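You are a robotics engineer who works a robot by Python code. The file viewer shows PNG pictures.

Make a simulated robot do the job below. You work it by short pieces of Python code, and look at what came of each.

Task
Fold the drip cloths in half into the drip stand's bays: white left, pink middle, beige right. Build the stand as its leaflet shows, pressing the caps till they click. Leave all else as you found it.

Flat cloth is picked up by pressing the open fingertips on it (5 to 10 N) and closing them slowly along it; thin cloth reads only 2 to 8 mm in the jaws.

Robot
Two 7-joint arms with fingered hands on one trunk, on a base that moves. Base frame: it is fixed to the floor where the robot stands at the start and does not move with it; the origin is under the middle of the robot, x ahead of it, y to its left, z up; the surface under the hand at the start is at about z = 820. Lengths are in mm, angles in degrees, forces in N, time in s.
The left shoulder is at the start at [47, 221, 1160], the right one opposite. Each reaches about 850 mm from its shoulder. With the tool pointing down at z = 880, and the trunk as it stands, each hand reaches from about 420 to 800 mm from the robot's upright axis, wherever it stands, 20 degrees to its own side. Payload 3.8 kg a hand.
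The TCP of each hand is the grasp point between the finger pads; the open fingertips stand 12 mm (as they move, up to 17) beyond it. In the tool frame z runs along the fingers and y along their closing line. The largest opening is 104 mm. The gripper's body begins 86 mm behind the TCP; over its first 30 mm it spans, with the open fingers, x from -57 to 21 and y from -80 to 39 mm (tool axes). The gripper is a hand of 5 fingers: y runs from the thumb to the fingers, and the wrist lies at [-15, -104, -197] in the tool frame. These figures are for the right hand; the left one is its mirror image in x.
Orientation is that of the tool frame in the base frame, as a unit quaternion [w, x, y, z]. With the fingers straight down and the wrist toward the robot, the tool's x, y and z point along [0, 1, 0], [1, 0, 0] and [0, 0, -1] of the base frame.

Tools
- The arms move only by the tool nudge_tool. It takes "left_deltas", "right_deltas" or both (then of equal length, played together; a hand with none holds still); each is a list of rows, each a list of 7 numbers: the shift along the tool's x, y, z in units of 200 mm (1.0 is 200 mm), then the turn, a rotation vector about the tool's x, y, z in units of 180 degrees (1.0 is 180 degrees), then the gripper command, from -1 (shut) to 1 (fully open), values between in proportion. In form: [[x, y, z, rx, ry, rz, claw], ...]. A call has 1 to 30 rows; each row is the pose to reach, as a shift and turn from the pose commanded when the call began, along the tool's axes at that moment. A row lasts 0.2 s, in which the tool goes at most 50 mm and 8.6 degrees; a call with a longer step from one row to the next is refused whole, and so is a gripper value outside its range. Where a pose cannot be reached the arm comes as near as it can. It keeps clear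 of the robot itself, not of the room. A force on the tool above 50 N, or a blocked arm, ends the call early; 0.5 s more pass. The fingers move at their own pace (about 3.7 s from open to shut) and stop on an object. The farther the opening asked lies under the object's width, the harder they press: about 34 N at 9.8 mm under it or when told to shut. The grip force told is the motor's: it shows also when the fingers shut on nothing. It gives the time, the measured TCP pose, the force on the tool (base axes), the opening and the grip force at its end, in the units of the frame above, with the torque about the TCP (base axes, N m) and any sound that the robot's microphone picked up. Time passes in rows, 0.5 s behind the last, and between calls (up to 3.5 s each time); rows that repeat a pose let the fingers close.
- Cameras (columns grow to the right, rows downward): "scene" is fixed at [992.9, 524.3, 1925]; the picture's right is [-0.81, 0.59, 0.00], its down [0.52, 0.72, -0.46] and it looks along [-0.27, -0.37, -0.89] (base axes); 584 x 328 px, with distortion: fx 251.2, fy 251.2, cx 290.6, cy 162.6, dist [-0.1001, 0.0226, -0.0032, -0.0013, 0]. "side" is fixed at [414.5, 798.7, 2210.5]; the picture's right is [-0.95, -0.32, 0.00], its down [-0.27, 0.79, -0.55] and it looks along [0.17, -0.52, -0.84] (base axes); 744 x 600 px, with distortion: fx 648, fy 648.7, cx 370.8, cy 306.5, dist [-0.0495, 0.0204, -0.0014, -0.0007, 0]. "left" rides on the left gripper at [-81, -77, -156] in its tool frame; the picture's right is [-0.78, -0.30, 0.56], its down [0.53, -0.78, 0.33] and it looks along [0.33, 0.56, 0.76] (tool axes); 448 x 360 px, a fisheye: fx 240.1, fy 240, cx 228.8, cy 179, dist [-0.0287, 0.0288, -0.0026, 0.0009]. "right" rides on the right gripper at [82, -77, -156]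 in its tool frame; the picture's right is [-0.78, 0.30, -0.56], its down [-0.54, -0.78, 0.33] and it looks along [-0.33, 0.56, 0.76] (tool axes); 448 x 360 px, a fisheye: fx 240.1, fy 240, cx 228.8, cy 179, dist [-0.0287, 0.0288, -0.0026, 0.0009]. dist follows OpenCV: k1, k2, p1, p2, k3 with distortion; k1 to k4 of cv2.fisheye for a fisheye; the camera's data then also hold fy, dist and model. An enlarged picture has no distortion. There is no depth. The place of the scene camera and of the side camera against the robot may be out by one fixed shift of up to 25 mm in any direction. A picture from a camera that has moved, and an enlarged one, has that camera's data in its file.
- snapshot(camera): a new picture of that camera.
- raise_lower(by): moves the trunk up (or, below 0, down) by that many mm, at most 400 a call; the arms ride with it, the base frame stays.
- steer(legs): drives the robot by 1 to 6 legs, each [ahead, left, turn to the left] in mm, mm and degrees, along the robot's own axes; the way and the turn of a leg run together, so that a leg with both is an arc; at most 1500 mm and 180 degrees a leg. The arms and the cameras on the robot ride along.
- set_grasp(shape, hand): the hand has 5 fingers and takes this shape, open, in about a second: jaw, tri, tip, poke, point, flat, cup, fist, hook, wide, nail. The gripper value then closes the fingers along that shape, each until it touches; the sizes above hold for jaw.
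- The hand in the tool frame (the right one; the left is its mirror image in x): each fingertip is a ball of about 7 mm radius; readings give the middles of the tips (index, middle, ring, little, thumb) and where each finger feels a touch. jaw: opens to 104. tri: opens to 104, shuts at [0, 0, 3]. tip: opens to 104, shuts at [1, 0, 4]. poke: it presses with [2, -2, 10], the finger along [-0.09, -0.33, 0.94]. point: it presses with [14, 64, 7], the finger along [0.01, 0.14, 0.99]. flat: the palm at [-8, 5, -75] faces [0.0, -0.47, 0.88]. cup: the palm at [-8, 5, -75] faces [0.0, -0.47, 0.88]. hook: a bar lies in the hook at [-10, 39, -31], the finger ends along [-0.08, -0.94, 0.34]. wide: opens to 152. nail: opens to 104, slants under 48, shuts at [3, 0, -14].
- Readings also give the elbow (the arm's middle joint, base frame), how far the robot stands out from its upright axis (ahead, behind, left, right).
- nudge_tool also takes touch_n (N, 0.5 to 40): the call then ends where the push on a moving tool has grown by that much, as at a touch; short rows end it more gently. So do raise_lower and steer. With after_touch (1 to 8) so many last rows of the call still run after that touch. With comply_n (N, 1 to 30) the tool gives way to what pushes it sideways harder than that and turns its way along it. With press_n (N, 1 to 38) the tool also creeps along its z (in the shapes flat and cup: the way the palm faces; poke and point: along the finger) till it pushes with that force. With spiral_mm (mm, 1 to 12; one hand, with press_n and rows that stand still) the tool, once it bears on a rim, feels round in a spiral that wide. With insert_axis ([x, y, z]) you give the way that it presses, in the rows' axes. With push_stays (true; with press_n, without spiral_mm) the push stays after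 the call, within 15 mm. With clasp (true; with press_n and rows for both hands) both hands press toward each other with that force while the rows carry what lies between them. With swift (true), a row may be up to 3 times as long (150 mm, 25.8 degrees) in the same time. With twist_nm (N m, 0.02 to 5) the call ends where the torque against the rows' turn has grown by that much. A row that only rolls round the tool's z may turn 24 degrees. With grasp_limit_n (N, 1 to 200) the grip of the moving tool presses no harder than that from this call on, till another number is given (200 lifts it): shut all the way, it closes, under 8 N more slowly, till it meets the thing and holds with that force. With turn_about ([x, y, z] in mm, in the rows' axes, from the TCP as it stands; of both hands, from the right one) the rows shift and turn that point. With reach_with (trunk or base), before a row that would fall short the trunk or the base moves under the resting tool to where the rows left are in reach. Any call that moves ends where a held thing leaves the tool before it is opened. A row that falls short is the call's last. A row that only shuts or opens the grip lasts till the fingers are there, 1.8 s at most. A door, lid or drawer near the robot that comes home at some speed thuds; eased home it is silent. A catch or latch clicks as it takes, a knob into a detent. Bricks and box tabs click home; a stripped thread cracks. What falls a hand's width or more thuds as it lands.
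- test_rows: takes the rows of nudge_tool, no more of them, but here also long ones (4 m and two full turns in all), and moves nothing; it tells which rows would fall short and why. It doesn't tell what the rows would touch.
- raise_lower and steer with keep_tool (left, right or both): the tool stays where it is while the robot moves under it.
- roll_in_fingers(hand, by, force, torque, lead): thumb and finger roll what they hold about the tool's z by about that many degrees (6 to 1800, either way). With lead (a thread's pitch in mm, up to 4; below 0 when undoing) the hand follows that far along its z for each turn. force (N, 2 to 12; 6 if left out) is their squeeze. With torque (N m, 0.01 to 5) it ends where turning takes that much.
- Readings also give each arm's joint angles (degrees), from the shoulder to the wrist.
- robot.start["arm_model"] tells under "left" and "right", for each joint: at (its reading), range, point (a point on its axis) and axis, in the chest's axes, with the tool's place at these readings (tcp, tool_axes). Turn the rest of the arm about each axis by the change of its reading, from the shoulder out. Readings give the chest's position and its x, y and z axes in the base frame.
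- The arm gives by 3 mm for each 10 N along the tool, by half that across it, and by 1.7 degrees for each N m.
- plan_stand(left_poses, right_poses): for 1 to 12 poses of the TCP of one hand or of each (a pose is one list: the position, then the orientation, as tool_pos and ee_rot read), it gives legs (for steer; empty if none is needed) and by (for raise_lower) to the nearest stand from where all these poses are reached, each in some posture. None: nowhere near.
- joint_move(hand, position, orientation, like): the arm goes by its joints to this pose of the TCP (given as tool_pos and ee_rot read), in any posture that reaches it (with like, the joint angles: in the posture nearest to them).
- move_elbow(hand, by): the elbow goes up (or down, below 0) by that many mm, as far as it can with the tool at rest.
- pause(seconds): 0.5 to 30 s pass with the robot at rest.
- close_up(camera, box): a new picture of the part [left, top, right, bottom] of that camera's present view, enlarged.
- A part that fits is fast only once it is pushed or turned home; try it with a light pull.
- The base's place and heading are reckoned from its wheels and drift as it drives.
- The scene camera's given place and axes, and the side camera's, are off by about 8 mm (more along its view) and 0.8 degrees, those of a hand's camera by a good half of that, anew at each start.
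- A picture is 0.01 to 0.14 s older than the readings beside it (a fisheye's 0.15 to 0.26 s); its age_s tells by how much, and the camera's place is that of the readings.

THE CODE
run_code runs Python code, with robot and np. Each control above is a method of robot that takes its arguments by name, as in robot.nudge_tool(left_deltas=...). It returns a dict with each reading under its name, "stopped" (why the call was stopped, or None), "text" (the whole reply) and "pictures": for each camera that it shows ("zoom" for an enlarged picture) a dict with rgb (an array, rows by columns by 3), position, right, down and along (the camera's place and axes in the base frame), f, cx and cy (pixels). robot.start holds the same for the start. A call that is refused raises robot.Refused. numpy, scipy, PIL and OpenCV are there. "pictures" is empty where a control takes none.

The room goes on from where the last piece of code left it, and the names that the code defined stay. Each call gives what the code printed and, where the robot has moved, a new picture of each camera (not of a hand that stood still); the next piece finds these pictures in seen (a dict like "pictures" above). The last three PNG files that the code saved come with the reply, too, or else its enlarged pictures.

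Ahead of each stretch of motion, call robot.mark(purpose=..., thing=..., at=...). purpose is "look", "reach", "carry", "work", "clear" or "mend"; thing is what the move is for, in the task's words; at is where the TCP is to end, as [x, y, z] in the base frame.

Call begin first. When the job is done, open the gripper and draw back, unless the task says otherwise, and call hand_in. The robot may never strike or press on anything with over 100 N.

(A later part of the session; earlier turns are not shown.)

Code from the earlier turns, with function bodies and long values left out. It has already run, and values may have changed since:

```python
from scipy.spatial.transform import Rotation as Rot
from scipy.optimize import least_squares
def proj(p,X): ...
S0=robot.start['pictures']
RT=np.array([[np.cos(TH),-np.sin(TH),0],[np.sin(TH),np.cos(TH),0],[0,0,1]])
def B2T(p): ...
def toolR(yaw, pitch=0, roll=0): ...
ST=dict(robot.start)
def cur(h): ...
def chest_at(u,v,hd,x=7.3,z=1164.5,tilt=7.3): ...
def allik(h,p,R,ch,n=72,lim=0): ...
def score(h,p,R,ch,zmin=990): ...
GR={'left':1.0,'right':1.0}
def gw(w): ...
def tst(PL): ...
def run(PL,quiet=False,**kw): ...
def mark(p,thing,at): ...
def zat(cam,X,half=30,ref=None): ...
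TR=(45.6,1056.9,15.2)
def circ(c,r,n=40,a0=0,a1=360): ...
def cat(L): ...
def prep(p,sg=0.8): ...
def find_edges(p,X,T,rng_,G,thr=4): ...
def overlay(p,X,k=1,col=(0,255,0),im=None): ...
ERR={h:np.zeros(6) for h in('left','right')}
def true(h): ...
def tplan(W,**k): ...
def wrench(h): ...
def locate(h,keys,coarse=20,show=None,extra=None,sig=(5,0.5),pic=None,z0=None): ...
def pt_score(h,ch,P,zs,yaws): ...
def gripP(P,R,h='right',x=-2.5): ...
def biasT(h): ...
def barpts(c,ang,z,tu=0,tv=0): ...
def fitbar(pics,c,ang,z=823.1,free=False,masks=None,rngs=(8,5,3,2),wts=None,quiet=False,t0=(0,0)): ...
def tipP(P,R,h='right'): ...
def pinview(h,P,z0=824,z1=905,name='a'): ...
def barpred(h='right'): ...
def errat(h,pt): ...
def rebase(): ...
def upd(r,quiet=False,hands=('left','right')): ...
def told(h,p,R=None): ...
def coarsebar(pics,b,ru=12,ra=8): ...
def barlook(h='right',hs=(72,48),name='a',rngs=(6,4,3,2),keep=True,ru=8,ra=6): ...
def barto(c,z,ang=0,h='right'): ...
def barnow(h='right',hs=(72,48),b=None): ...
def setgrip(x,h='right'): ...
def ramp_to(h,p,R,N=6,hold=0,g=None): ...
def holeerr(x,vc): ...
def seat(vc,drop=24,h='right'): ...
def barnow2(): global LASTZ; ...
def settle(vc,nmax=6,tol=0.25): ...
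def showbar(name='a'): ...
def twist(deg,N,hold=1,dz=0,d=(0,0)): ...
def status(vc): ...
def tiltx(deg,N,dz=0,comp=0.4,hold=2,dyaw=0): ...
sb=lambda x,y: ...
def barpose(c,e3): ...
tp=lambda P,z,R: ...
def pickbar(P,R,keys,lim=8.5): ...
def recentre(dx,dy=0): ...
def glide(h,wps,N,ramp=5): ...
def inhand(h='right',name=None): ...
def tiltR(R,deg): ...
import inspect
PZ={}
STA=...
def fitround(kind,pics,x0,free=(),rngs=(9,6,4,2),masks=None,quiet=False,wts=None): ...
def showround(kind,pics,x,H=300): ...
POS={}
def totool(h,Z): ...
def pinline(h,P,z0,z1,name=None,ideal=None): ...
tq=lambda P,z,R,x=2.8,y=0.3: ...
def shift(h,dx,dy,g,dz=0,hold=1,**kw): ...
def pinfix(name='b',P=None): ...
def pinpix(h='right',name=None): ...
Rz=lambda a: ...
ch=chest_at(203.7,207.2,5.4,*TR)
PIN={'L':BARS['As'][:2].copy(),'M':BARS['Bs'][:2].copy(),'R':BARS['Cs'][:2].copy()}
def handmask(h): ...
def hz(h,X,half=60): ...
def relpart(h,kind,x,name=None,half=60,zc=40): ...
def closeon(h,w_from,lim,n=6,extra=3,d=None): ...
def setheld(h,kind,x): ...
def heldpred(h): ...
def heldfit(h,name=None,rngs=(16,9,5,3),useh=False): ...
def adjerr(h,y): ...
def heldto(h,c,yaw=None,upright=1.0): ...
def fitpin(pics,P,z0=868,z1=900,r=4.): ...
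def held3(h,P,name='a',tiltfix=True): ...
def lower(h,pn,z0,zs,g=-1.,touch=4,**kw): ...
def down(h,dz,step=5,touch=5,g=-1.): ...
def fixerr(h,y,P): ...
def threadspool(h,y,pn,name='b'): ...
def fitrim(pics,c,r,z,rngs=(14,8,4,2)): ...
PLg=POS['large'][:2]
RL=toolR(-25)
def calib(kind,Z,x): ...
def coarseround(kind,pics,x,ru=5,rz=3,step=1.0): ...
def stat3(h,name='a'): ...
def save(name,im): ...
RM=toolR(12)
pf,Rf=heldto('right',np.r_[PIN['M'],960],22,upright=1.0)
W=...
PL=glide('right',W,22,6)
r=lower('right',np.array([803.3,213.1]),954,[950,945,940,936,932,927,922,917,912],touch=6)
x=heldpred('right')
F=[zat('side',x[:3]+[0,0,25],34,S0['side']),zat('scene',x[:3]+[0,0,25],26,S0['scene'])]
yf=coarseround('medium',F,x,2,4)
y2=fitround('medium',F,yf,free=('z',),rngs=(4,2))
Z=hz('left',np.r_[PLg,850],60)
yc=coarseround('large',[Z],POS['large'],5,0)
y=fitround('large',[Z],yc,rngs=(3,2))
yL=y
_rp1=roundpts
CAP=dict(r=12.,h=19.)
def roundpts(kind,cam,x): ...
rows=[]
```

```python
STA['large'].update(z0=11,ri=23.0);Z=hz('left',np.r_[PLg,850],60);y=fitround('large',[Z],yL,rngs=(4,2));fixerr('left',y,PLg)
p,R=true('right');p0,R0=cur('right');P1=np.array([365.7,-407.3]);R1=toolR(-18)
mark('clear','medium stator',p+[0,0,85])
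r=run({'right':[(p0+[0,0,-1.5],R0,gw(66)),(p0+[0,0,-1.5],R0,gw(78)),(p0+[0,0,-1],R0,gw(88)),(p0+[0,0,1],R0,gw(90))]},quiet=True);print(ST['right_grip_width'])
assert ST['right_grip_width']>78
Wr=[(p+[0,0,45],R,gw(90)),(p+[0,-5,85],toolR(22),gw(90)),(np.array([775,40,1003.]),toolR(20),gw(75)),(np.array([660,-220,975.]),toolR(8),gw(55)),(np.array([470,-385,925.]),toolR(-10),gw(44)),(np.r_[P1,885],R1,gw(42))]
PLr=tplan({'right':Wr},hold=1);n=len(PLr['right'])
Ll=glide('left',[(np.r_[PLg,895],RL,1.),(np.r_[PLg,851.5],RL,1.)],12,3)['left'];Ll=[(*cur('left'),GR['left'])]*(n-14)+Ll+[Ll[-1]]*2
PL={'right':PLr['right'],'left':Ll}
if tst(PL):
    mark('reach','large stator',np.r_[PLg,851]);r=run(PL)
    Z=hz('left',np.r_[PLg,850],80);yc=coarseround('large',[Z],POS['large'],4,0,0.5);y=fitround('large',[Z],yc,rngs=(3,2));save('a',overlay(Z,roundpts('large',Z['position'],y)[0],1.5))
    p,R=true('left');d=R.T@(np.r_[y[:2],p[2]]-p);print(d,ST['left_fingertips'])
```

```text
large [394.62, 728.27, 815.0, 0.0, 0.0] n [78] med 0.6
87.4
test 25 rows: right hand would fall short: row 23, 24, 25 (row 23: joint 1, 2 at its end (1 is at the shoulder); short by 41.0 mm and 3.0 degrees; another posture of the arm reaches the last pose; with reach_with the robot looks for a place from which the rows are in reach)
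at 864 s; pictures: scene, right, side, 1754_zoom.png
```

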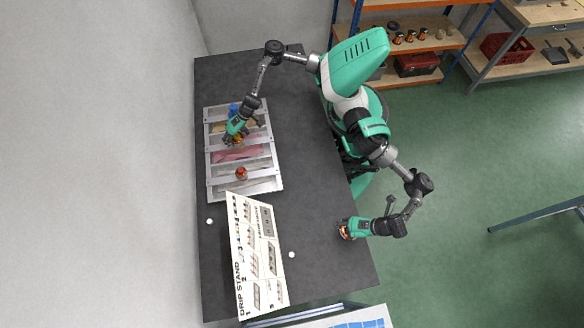

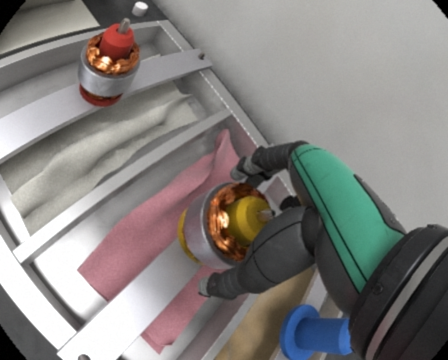

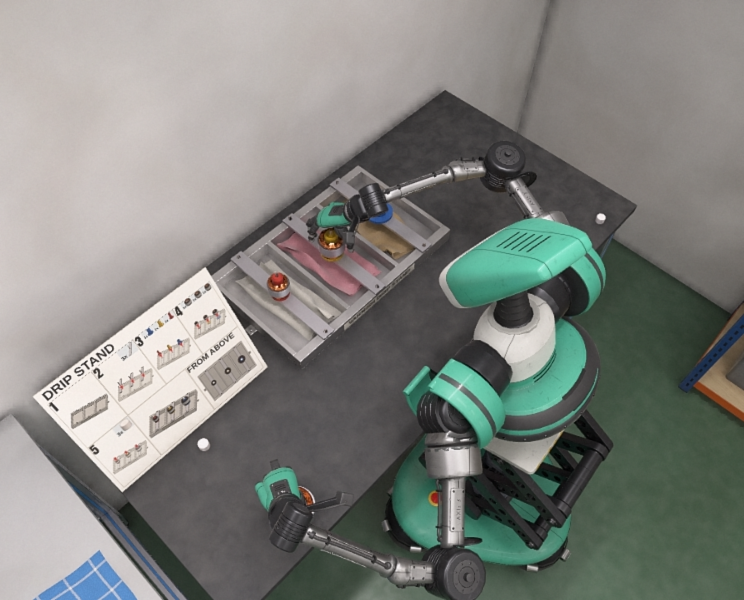

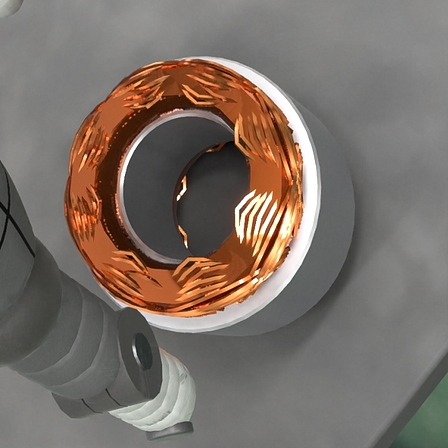

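```python
p,R=true('right')
def cap1path(yaw,pitch=0,zend=885):
    Rf=toolR(yaw,pitch);return [(p+[0,0,45],R,gw(90)),(p+[0,-5,85],toolR(20),gw(90)),(np.array([775,40,1003.]),toolR(20+(yaw-20)*.2),gw(75)),(np.array([660,-230,975.]),toolR(20+(yaw-20)*.55),gw(55)),(np.array([470,-390,925.]),toolR(20+(yaw-20)*.9,pitch),gw(44)),(np.r_[P1,885],Rf,gw(42))]+([(np.r_[P1,zend],Rf,gw(42))] if zend<885 else [])
for yaw in(-35,-50,-65,-80,-95):
    print(yaw,end=' ');tst(tplan({'right':cap1path(yaw,0,827)}))
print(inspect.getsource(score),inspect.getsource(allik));print(robot.start['arm_model']['right'])
```

```text
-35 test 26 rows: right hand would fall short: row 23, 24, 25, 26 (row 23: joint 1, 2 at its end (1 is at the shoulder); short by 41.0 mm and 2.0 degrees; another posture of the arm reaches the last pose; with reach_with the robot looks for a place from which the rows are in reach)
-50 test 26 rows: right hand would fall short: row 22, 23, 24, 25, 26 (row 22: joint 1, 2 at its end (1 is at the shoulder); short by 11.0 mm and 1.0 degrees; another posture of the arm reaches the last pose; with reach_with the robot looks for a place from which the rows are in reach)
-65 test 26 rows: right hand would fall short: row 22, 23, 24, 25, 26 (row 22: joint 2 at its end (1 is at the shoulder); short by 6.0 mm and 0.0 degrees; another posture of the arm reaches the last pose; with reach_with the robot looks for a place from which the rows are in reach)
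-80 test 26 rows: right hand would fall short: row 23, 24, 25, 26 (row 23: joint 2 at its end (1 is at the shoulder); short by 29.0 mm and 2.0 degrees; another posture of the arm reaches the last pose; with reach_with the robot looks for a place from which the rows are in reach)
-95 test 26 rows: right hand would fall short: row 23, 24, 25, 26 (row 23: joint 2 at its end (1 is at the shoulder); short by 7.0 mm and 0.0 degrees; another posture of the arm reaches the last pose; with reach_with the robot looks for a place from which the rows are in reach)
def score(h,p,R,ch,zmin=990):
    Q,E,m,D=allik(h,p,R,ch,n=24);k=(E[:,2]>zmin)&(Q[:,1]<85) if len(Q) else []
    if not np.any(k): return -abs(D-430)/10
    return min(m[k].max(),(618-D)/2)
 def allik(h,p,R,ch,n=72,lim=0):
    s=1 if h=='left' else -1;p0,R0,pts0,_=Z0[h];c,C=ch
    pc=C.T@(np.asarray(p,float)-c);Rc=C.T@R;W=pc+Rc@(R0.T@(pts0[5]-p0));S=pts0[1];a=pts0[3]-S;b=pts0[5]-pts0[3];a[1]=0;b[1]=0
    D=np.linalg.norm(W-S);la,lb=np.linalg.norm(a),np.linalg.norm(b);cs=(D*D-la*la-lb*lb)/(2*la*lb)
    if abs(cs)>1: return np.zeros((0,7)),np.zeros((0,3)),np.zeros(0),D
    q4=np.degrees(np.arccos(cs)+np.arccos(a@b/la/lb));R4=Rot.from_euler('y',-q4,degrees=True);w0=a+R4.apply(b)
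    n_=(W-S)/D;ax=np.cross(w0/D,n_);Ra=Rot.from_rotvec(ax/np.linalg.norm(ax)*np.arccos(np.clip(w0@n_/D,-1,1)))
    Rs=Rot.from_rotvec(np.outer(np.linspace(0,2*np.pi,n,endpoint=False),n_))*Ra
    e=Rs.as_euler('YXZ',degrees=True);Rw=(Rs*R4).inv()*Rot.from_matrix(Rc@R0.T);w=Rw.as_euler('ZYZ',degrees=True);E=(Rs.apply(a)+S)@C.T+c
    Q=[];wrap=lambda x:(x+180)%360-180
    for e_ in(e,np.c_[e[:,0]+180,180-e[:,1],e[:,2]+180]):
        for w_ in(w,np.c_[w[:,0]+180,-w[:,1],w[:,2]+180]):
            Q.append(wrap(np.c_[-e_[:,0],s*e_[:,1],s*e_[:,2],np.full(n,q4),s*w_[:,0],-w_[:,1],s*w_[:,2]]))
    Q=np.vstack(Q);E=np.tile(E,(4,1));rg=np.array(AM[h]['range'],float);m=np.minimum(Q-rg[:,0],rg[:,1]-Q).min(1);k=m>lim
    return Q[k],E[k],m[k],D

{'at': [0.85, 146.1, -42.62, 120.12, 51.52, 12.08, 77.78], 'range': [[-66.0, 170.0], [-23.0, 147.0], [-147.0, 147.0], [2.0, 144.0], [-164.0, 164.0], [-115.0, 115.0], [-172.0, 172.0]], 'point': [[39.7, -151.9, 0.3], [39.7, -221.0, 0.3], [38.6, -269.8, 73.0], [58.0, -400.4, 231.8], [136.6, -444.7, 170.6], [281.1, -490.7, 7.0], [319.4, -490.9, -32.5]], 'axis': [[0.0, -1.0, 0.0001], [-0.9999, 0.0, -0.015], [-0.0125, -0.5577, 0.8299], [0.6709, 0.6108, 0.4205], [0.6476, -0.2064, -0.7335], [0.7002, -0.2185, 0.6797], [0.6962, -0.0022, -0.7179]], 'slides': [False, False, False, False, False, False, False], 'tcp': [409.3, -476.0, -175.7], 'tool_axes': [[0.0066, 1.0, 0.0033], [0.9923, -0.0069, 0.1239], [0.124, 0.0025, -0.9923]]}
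at 868 s; pictures: scene, side
```

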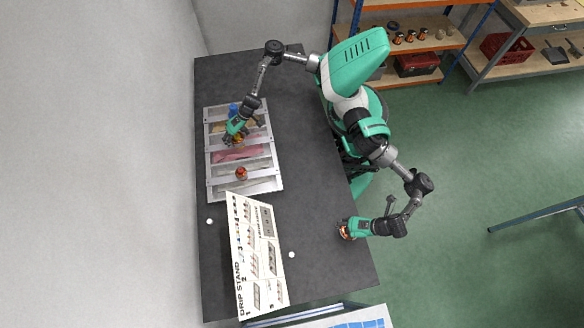

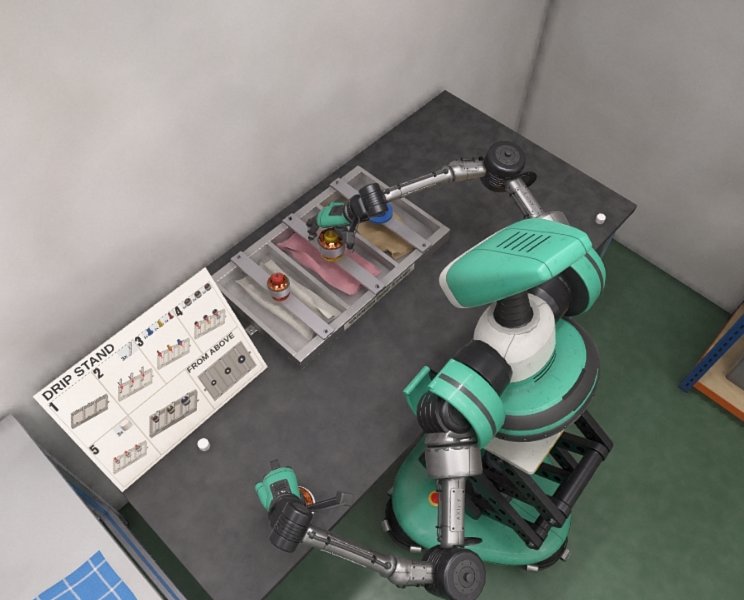

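```python
ch=(B2T(ST['chest position']),RT.T@np.array(ST['chest axes']).T);print(ch,chest_at(203.7,207.2,5.4,*TR),TR)
for yaw in(-20,-50,10,40):
  for z in (828,880):
    pt,Rt=told('right',np.r_[P1,z],toolR(yaw));Q,E,m,D=allik('right',pt,Rt,ch,n=36);k=(Q[:,1]>85)&(Q[:,4]>0)
    print(yaw,z,'D',round(D),[(Q[i].round().astype(int).tolist(),E[i].round().astype(int).tolist(),round(m[i])) for i in np.nonzero(k)[0][np.argsort(-m[k])][:3]])
```

```text
(array([ 244.4,  211.9, 1063. ]), array([[ 1. , -0.1,  0.3],
       [ 0.1,  1. ,  0. ],
       [-0.3, -0. ,  1. ]])) (array([ 249.1,  211.5, 1056.9]), array([[ 1. , -0.1,  0.3],
       [ 0.1,  1. ,  0. ],
       [-0.3,  0. ,  1. ]])) (45.6, 1056.9, 15.2)
-20 828 D 368 [([-56, 144, -89, 119, 111, 97, 47], [525, -183, 1123], 3), ([-45, 144, -91, 119, 105, 89, 45], [508, -184, 1163], 3), ([-34, 144, -94, 119, 99, 81, 43], [483, -185, 1199], 3)]
-20 880 D 368 [([-56, 146, -98, 119, 107, 103, 52], [530, -172, 1132], 1)]
-50 828 D 318 []
-50 880 D 318 []
10 828 D 422 [([-52, 137, -90, 106, 95, 104, 27], [501, -207, 1129], 10), ([-41, 138, -92, 106, 88, 96, 27], [483, -208, 1164], 9), ([-30, 138, -94, 106, 82, 89, 27], [458, -209, 1196], 9)]
10 880 D 422 [([-42, 141, -99, 106, 88, 104, 30], [493, -195, 1171], 6), ([-32, 142, -100, 106, 81, 96, 31], [472, -191, 1204], 5), ([-53, 140, -98, 106, 94, 111, 30], [509, -198, 1134], 4)]
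40 828 D 466 [([-35, 135, -91, 94, 69, 97, 10], [463, -219, 1173], 12), ([-24, 135, -92, 94, 62, 91, 13], [438, -221, 1198], 12), ([-13, 135, -93, 94, 55, 85, 17], [409, -223, 1219], 12)]
40 880 D 466 [([-37, 138, -97, 94, 70, 106, 11], [476, -205, 1179], 9), ([-27, 139, -97, 94, 64, 100, 14], [454, -204, 1207], 8), ([-17, 140, -97, 94, 57, 94, 18], [427, -203, 1230], 7)]
at 868 s; pictures: none, as the robot has not moved
```

```python
p,R=true('right')
Wr=[(p+[0,0,45],R,gw(90)),(p+[0,-5,85],toolR(22),gw(90)),(np.array([775,40,1003.]),toolR(22),gw(75)),(np.array([670,-200,965.]),toolR(22),gw(55)),(np.array([558,-324,900.]),toolR(22),gw(42))]
PLr=tplan({'right':Wr},hold=1);n=len(PLr['right'])
Ll=glide('left',[(np.r_[PLg,895],RL,1.),(np.r_[PLg,851.5],RL,1.)],12,3)['left'];Ll=[(*cur('left'),GR['left'])]*(n-14)+Ll+[Ll[-1]]*2
PL={'right':PLr['right'],'left':Ll}
if tst(PL):
    mark('reach','large stator',np.r_[PLg,851]);r=run(PL)
    Z=hz('left',np.r_[PLg,850],80);yc=coarseround('large',[Z],POS['large'],4,0,0.5);y=fitround('large',[Z],yc,rngs=(3,2));save('a',overlay(Z,roundpts('large',Z['position'],y)[0],1.5))
    p,R=true('left');d=R.T@(np.r_[y[:2],p[2]]-p);print(d,ST['left_fingertips'])
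```

```text
test 20 rows: every row is in reach
t 874.9 stopped None base [203.7 207.2] 5.4
  right [ 568.6 -306.   901.2] yaw 23.1 z [0.01, -0.014, -1.0] F [0.  0.4 0. ] w 42.6 gf 0.1 q [121, 128, -89, 112, 106, -75, -35] el [ 173. -264. 1008.]
  left [389.4 741.2 854.4] yaw -24.1 z [-0.006, 0.006, -1.0] F [-0.1 -0.4 -0.1] w 97.8 gf 0.1 q [134, 145, -96, 120, 104, -89, -51] el [ 54. 609. 941.]
large [392.63, 727.45, 815.0, 0.0, -0.0] n [54] med 0.66
[-1.   1.1  0. ] [[-8.8, 57.7, 3.0], [9.3, 59.2, 3.2], [25.2, -7.0, -55.2], [36.7, -8.6, -61.0], [-0.5, -60.3, 2.0]]
at 876 s; pictures: scene, right, left, side, a.png
```

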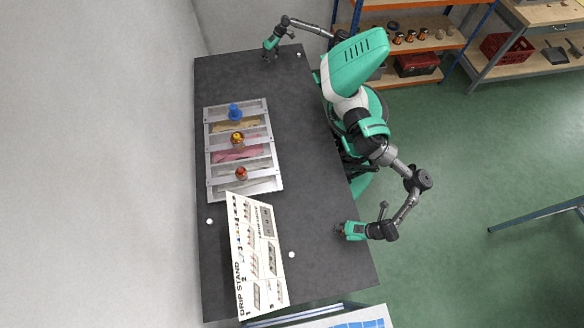

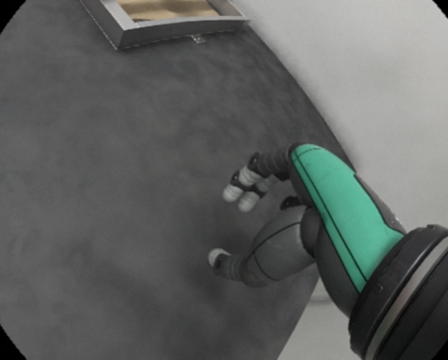

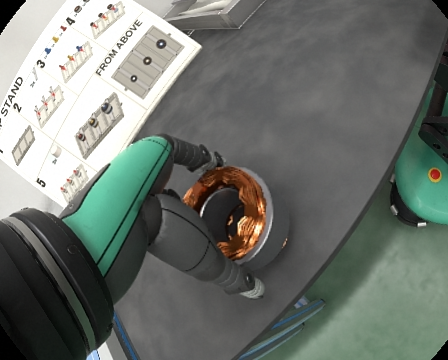

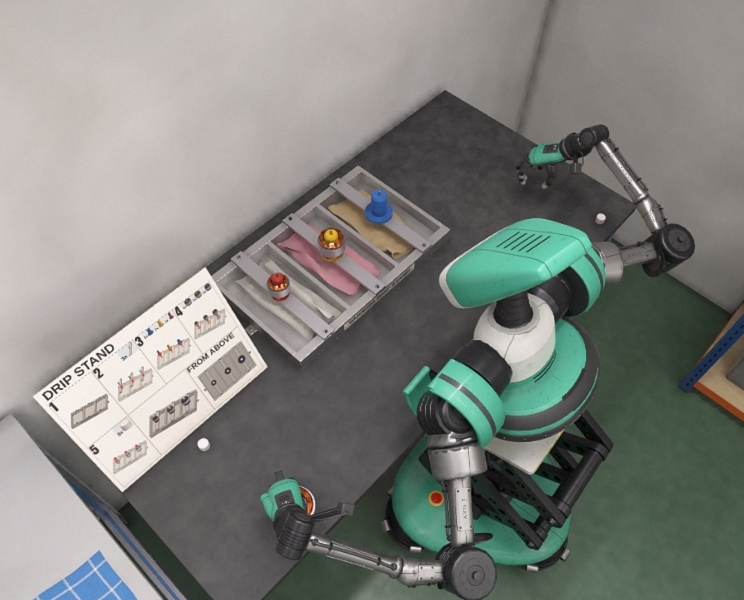

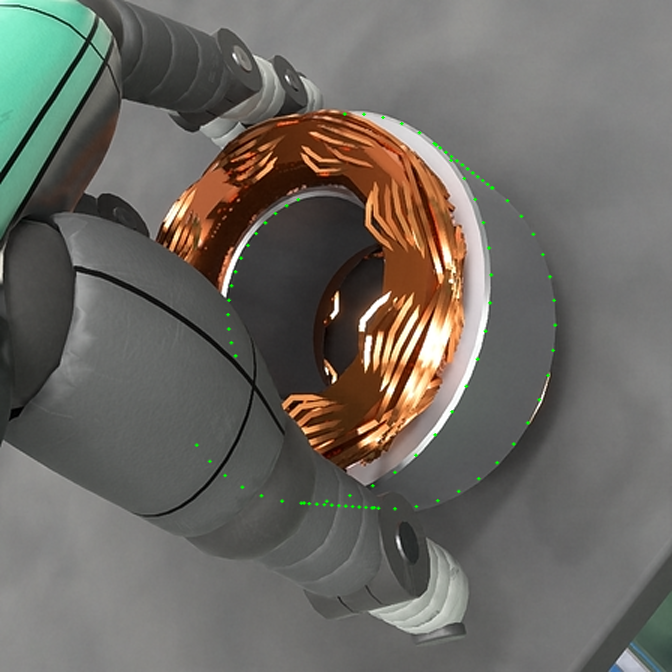

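```python
fixerr('left',y,PLg);w0=wrench('left');closeon('left',94,34,n=6,extra=4,d=(d[0],d[1]-0.3))
assert all(ST['left_touch'][i] is not None for i in(0,1,4))
setheld('left','large',np.r_[PLg,815,0,0]);p,R=true('left')
mark('carry','large stator to the blue spool',np.r_[PIN['R'],909])
r=run(glide('left',[(p+[3,0,18],R,-1.)],5,2),quiet=True);print(r['stopped'],(wrench('left')-w0).round(2),ST['left_grip_width'],ST['left_gripper_force'],ST['left_touch']);yh,yf,y2=stat3('left','b')
```

```text
t 881.4 stopped None base [203.7 207.2] 5.4
  left [389.4 740.8 854. ] yaw -24.0 z [-0.001, 0.004, -1.0] F [-2.3  2.   0.3] w 83.4 gf 34.3 q [134, 145, -96, 120, 104, -89, -51] el [ 54. 608. 940.]
  >> left_touch: [[-8.5, 39.3, 5.7], [6.6, 39.7, 3.9], -, -, [-1.1, -41.4, -2.5]]
[[-9.1, 44.3, 4.8], [9.3, 43.9, 4.2], [25.2, -4.4, -65.2], [37.0, -5.3, -71.0], [0.4, -45.9, 3.7]]
held: bottom in tool [-0.7  0.7 36. ] axis [0.002, 0.006, -1.0]
None [  0.2   0.8 -13.   -0.1   0.   -0.1] 83.4 33.8 [[-9.3, 40.1, 4.7], [7.7, 39.0, 4.0], None, None, [-0.6, -41.2, -1.0]]
large [395.27, 727.6, 833.5, 1.05, -0.87] n [51] med 0.39
large [396.2, 728.42, 832.96, 1.05, -0.87] n [33, 32] med 0.84
large [396.26, 728.97, 833.02, 1.08, 0.04] n [34, 32] med 1.08
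  pred [396.1, 728.5, 833.5, 0.2, 0.1]
at 883 s; pictures: scene, left, side, b.png
```

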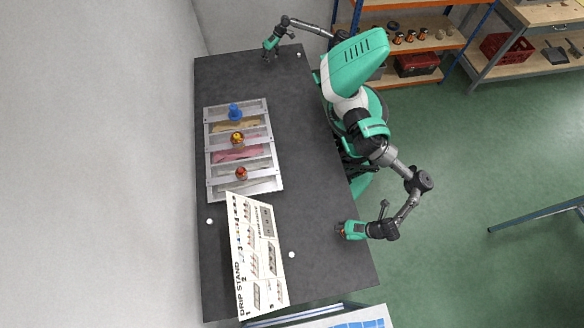

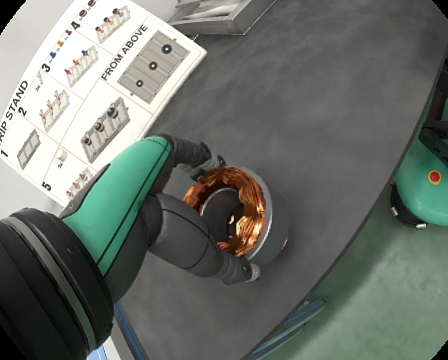

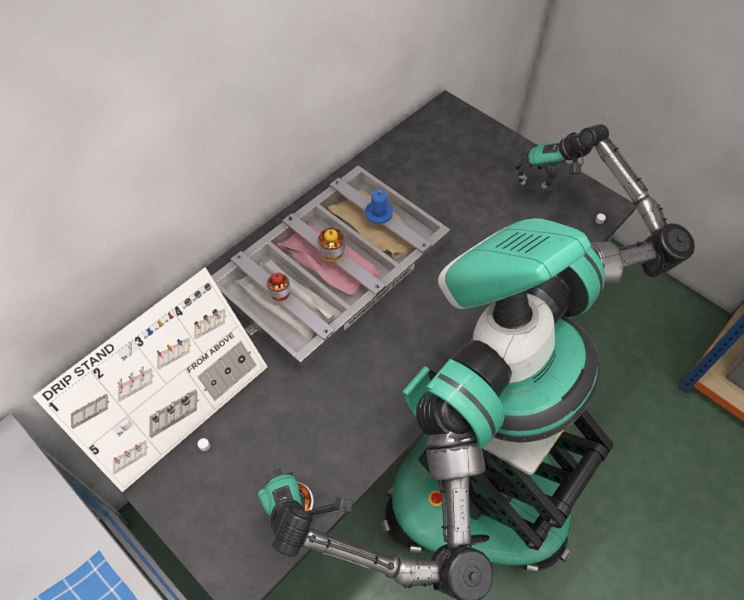

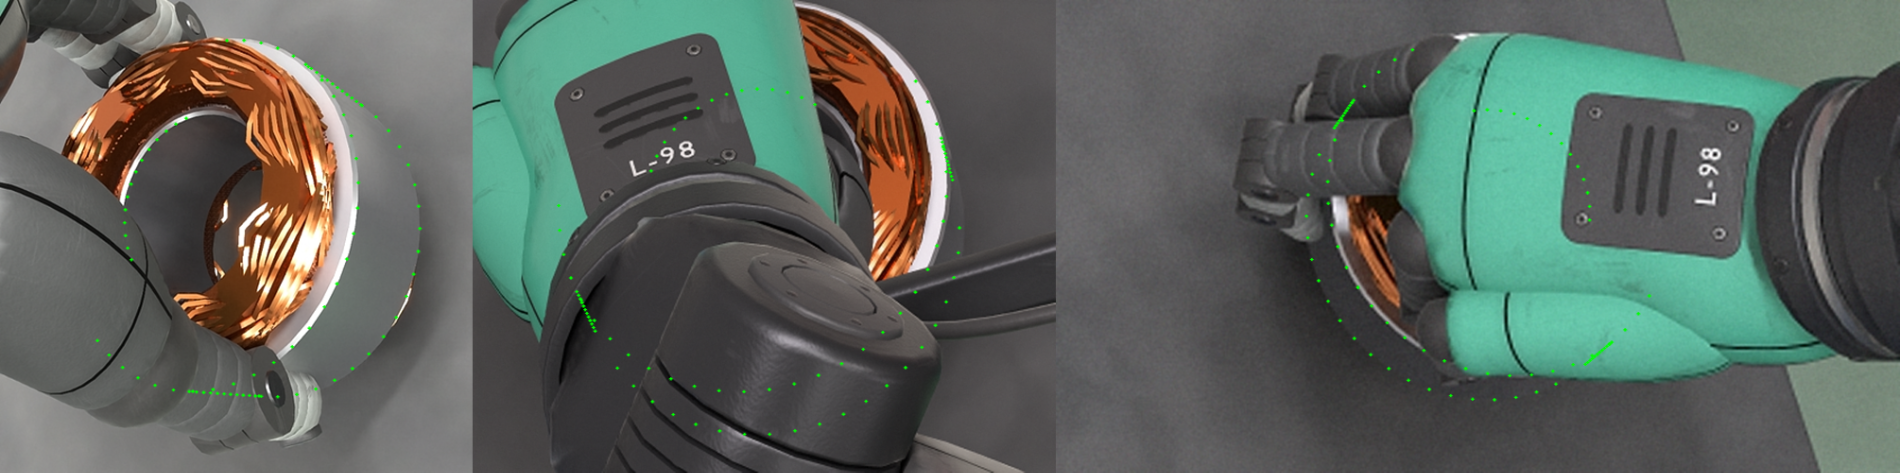

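```python
setheld('left','large',np.array([395.8,728.1,833.2,0.6,-0.4]))
pf,Rf=heldto('left',np.r_[PIN['R'],963],-42,upright=1.0)
W=[(np.array([475,695,885.]),toolR(-27),-1.),(np.array([580,530,922.]),toolR(-32),-1.),(np.array([648,335,962.]),toolR(-37),-1.),(np.array([708,170,998.]),Rf,-1.),(np.array([780,60,1005.]),Rf,-1.),(pf,Rf,-1.)]
PL=glide('left',W,30,7);PL['left']+=[PL['left'][-1]]
if tst(PL):
    r=run(PL);locate('left',['tray','bars'],10,z0=-2.,show='b');yh,yf,y2=stat3('left')
```

```text
held: bottom in tool [-1.3  0.6 36.3] axis [0.012, 0.008, -1.0]
test 31 rows: every row is in reach
t 890.6 stopped None base [203.7 207.2] 5.4
  left [ 808.6   50.  1002.8] yaw -41.4 z [0.004, 0.008, -1.0] F [ -0.2  -0.2 -12.9] w 81.7 gf 33.6 q [124, -9, -92, 52, 98, -62, 17] el [ 536.  384. 1147.]
  >> left_touch: [[-8.4, 39.1, 5.2], [6.6, 39.5, 3.3], -, -, [0.7, -42.4, -0.2]]
left err [ -6.7 -18.9  -1.1] [-0.25, -0.0, -0.62] pts 424 / 496 med px 0.18 true [ 801.9   31.1 1001.7]
large [800.29, 30.7, 965.41, 1.6, 0.37] n [52] med 0.3
large [799.18, 31.1, 968.01, 1.6, 0.37] n [33, 68] med 0.8
large [798.53, 32.22, 967.63, 2.49, 1.99] n [38, 69] med 0.82
  pred [801.6, 29.8, 965.4, 0.6, 0.0]
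at 891 s; pictures: scene, left, side, b.png, a.png
```

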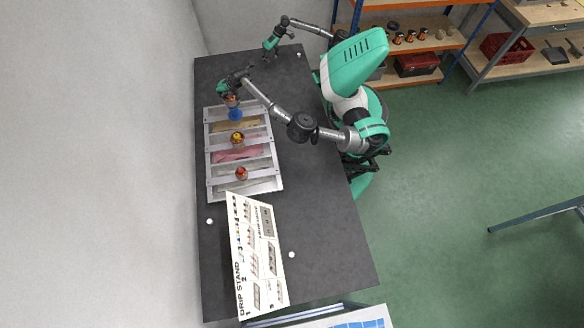

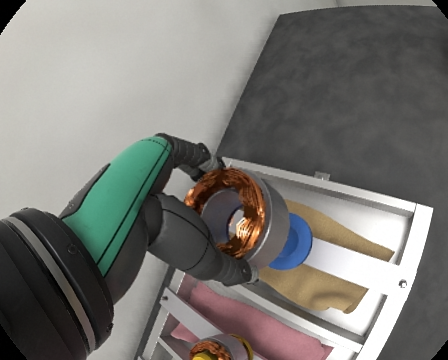

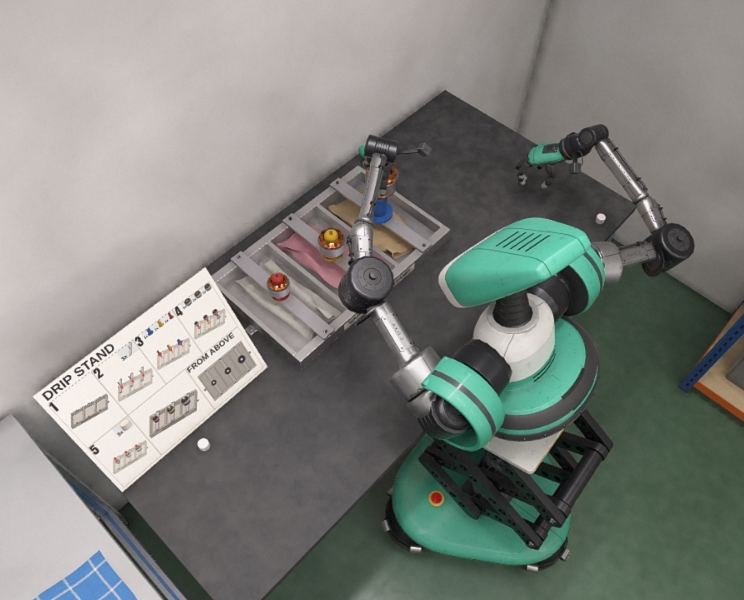

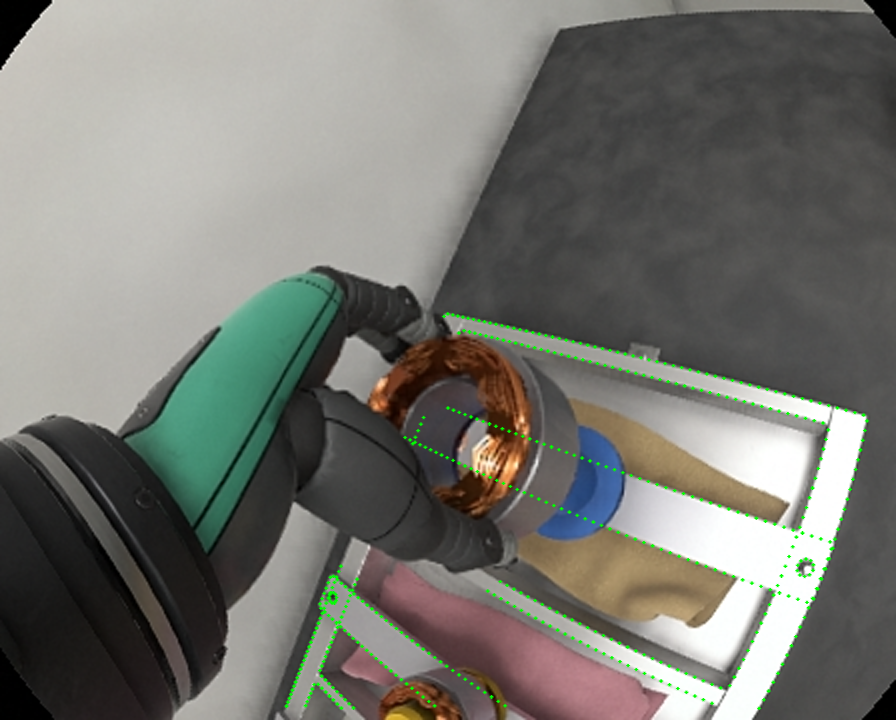

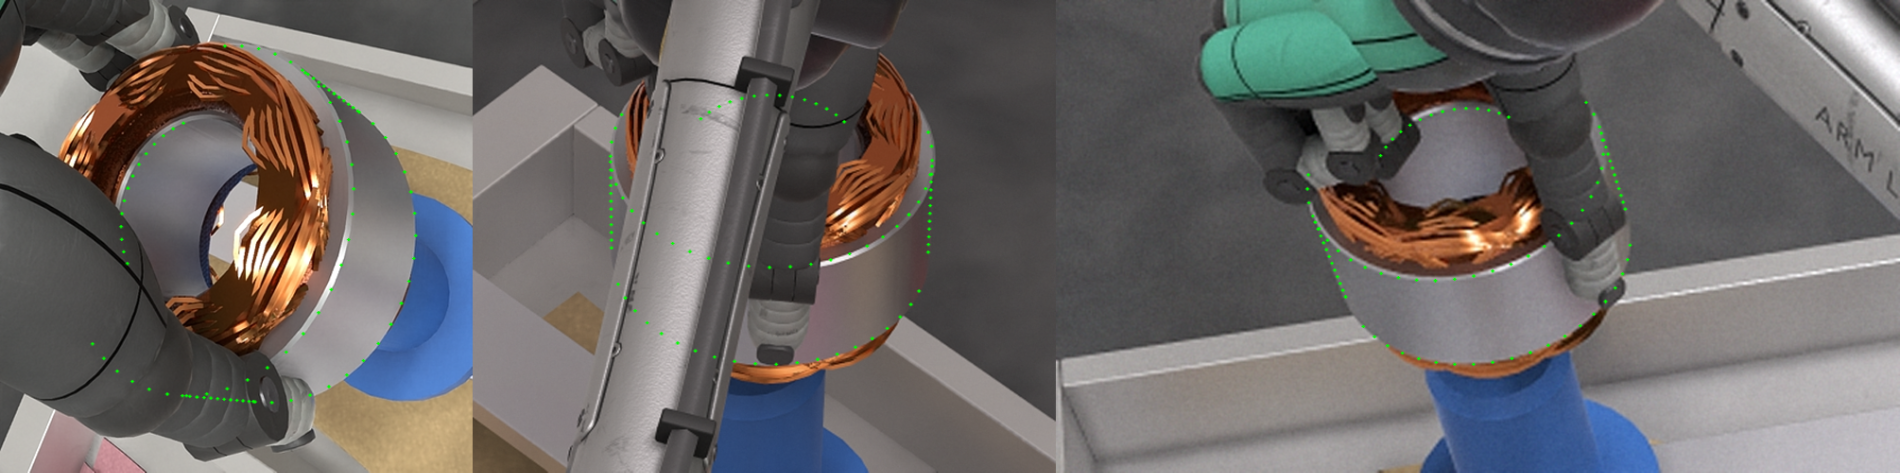

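```python
adjerr('left',np.array([799.7,30.8,966.0,1.6,0.5]))
r=lower('left',np.array([805.1,32.9]),956,[951,946,941,937,933,928,923,918,913],touch=7)
if not r['stopped']:
    down('left',heldpred('left')[2]-872.6+4.5,touch=15)
x=heldpred('left');print(x.round(1),wrench('left').round(2));F=[zat('side',x[:3]+[0,0,25],38,S0['side']),zat('scene',x[:3]+[0,0,25],28,S0['scene'])]
yf=coarseround('large',F,x,2,4);y2=fitround('large',F,yf,free=('z',),rngs=(4,2));save('a',np.hstack([i[:500] for i in showround('large',F,y2,500)]))
```

```text
held: bottom in tool [-1.5 -0.1 35.7] axis [0.018, 0.027, -0.999]
None dF [ 0.4  0.6 -0.4] bottom [804.8  32.4 912.5   0.1  -0.2] w 81.5
None dF [ 2.1 -1.   9.9] dz -39.8 w 81.5
[804.6  32.3 872.7   0.1  -0.2] [ 2.3 -0.6 -3.4  0.1  0.1 -0. ]
large [804.61, 33.24, 874.11, 0.07, -0.23] n [58, 62] med 0.62
at 896 s; pictures: scene, left, side, a.png
```

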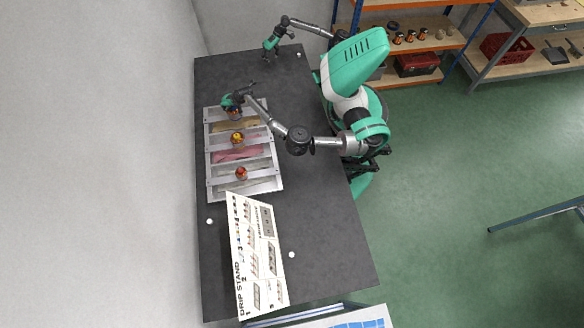

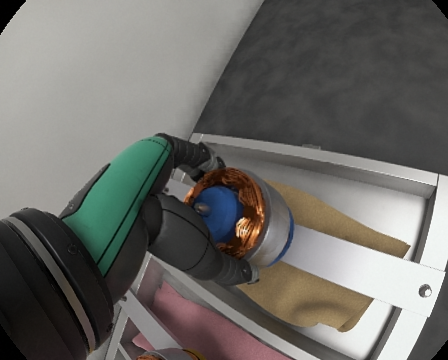

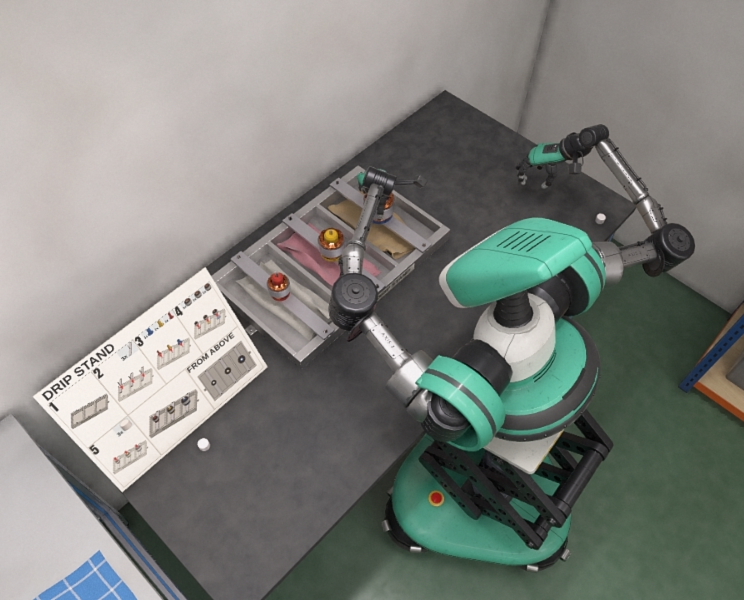

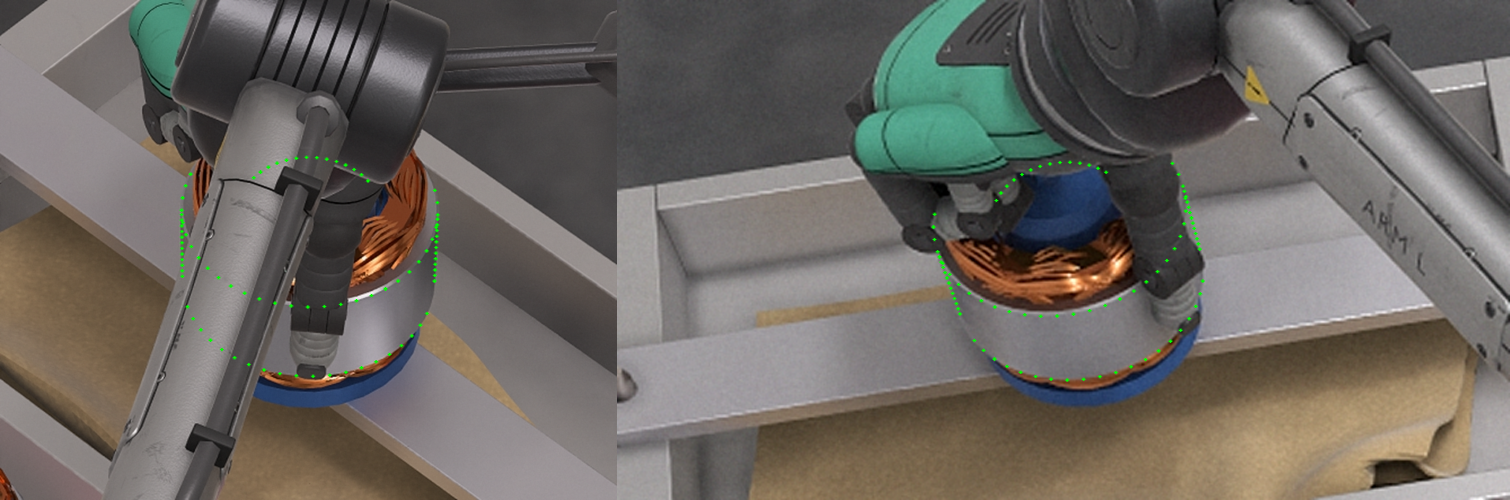

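```python
p,R=true('left');p0,R0=cur('left');P2=np.array([650.9,771.7]);R2=toolR(22)
mark('clear','large stator',p+[0,0,85])
r=run({'left':[(p0+[0,0,-1],R0,gw(88)),(p0+[0,0,-1],R0,gw(98)),(p0,R0,1.),(p0+[0,0,1],R0,1.)]},quiet=True);print(ST['left_grip_width'],ST['left_fingertips'])
assert ST['left_fingertips'][0][1]>52
W=[(p+[0,0,45],R,1.),(p+[-3,4,84],R,1.),(np.array([745,160,1005.]),toolR(-32),gw(85)),(np.array([655,420,990.]),toolR(-10),gw(60)),(np.array([625,660,935.]),toolR(14),gw(42)),(np.r_[P2-[4,0],872],R2,gw(38))]
PL=tplan({'left':W},hold=1)
if tst(PL):
    mark('reach','white cap in front of the leaflet',np.r_[P2,828]);r=run(PL);locate('left',['leaf','table','tray'],10,z0=-2.5,show='b')
    Z=hz('left',np.r_[P2,824],30);yc=coarseround('cap',[Z],np.r_[P2,815,0,0],5,0,0.5);y=fitround('cap',[Z],yc,rngs=(4,2));save('a',overlay(Z,roundpts('cap',Z['position'],y)[0],2))
```

```text
103.7 [[-8.1, 58.4, 3.2], [8.1, 58.5, 3.4], [24.8, -6.4, -54.9], [35.7, -8.2, -61.5], [0.4, -59.5, 0.8]]
test 25 rows: every row is in reach
t 904.9 stopped None base [203.6 207.2] 5.4
  left [647.7 789.2 871.9] yaw 22.4 z [-0.0, 0.004, -1.0] F [0.3 0.1 0. ] w 39.1 gf 0.1 q [116, 99, -97, 103, 74, -60, 24] el [ 220.  726. 1044.]
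left err [  3.9 -24.1   0.1] [0.15, -0.31, -0.41] pts 62 / 63 med px 0.07 true [651.6 765.1 872. ]
cap [653.02, 772.72, 815.0, 0.0, -0.0] n [26] med 0.71
at 905 s; pictures: scene, left, side, b.png, a.png
```

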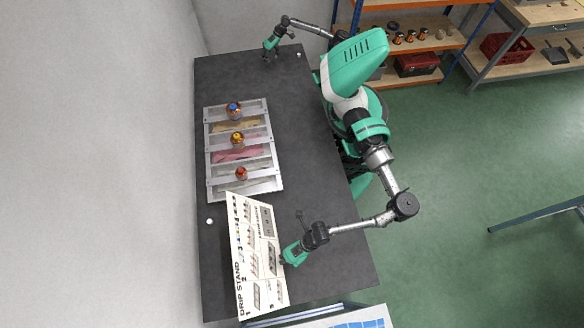

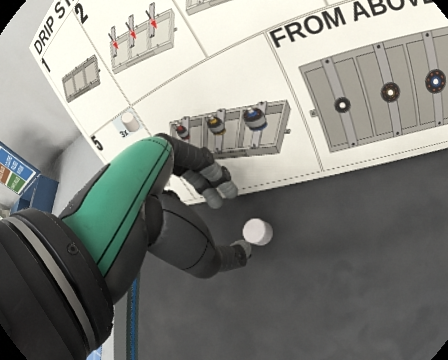

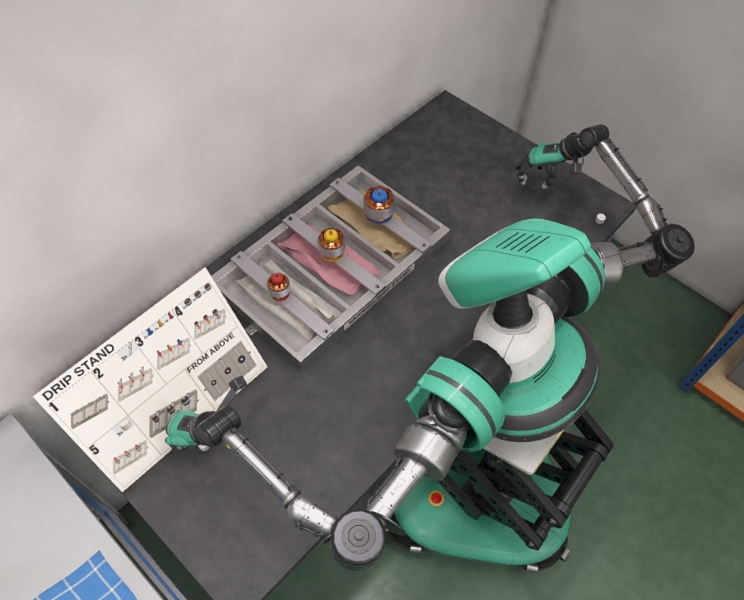

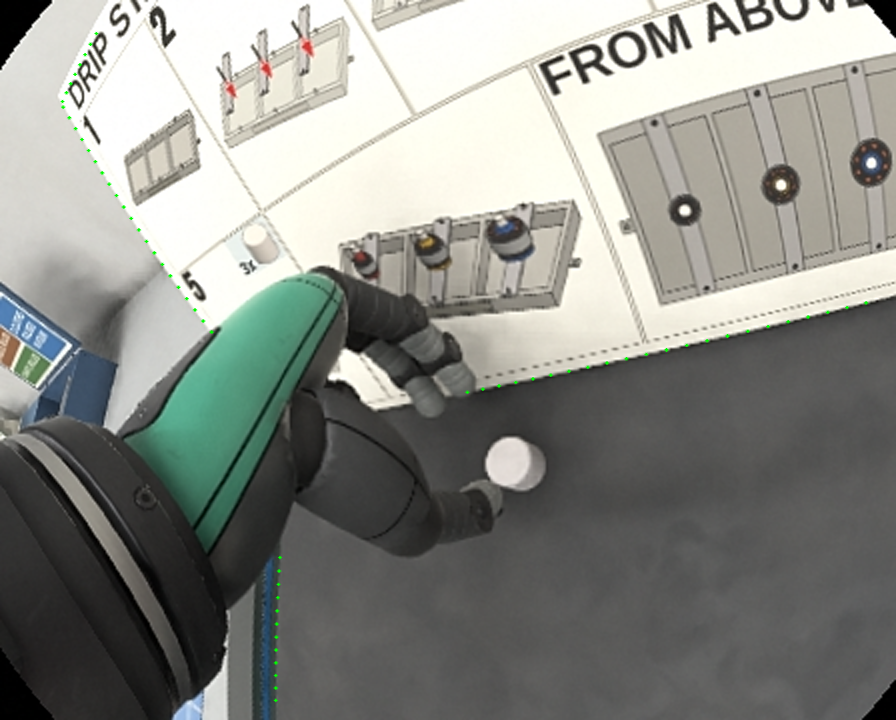

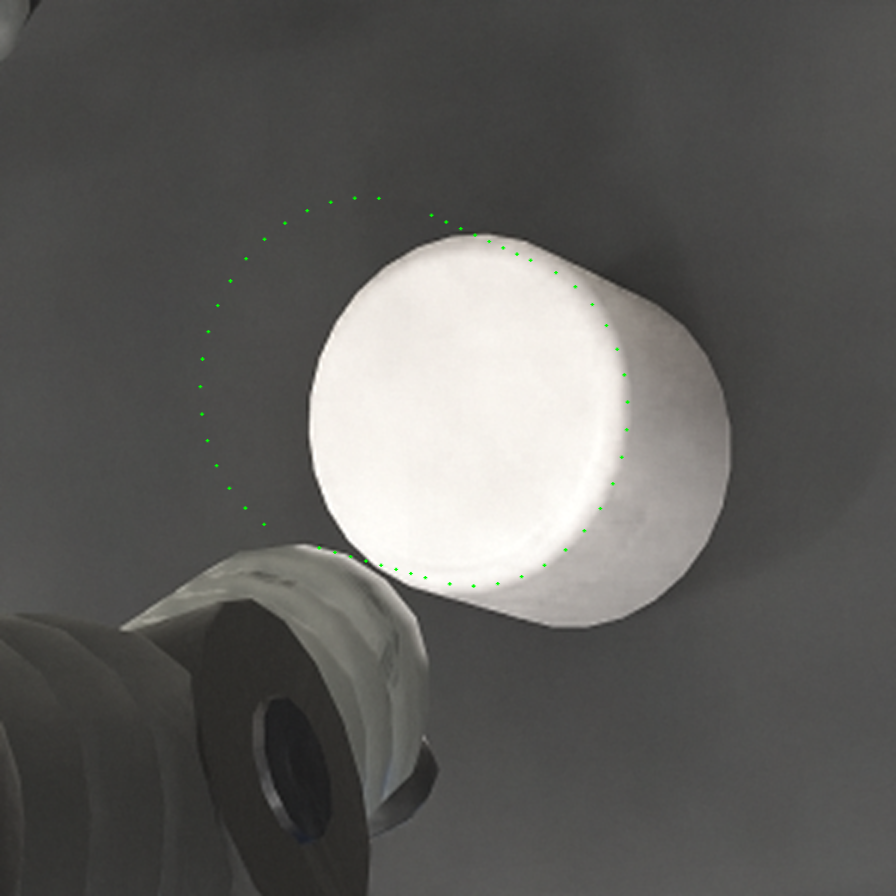

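```python
ERR['left'][2]=-2.5;Z=hz('left',np.r_[P2[0],P2[1]-8,824],30)
yc=coarseround('cap',[Z],np.r_[P2[0],P2[1]-9,815,0,0],7,0,0.5);y=fitround('cap',[Z],yc,rngs=(12,6,3))
def capdims(Z,y):
    x=np.r_[y[:2],CAP['r'],CAP['h']]
    def pts(x): CAP.update(r=x[2],h=x[3]);return roundpts('cap',Z['position'],np.r_[x[:2],y[2],0,0])
    for rg in(10,5,3):
        f,nn,ok,b=find_edges(Z,*pts(x),rg,prep(Z,1.0),4);x=least_squares(lambda x:((proj(Z,pts(x)[0][ok])-f[ok])*nn[ok]).sum(1),x,loss='soft_l1').x
    pts(x);print(x.round(2));return np.r_[x[:2],y[2],0,0]
y=capdims(Z,y);save('a',overlay(Z,roundpts('cap',Z['position'],y)[0],2))
p,R=true('left');print(R.T@(np.r_[y[:2],p[2]]-p),p)
F=PZ['cap2'];fitround('cap',F,POS['cap2'],free=('z',),rngs=(6,3));fitround('cap',F,POS['cap2'],rngs=(6,3))
```

```text
cap [649.34, 763.81, 815.0, 0.0, 0.0] n [36] med 0.28
[649.3 763.8  12.   16.4]
[-0.3 -2.6 -0. ] [651.6 765.1 869.4]
cap [651.09, 771.62, 813.81, 0.0, 0.0] n [52, 52] med 0.56
cap [650.67, 771.71, 815.0, 0.0, 0.0] n [52, 52] med 0.88
at 905 s; pictures: a.png
```

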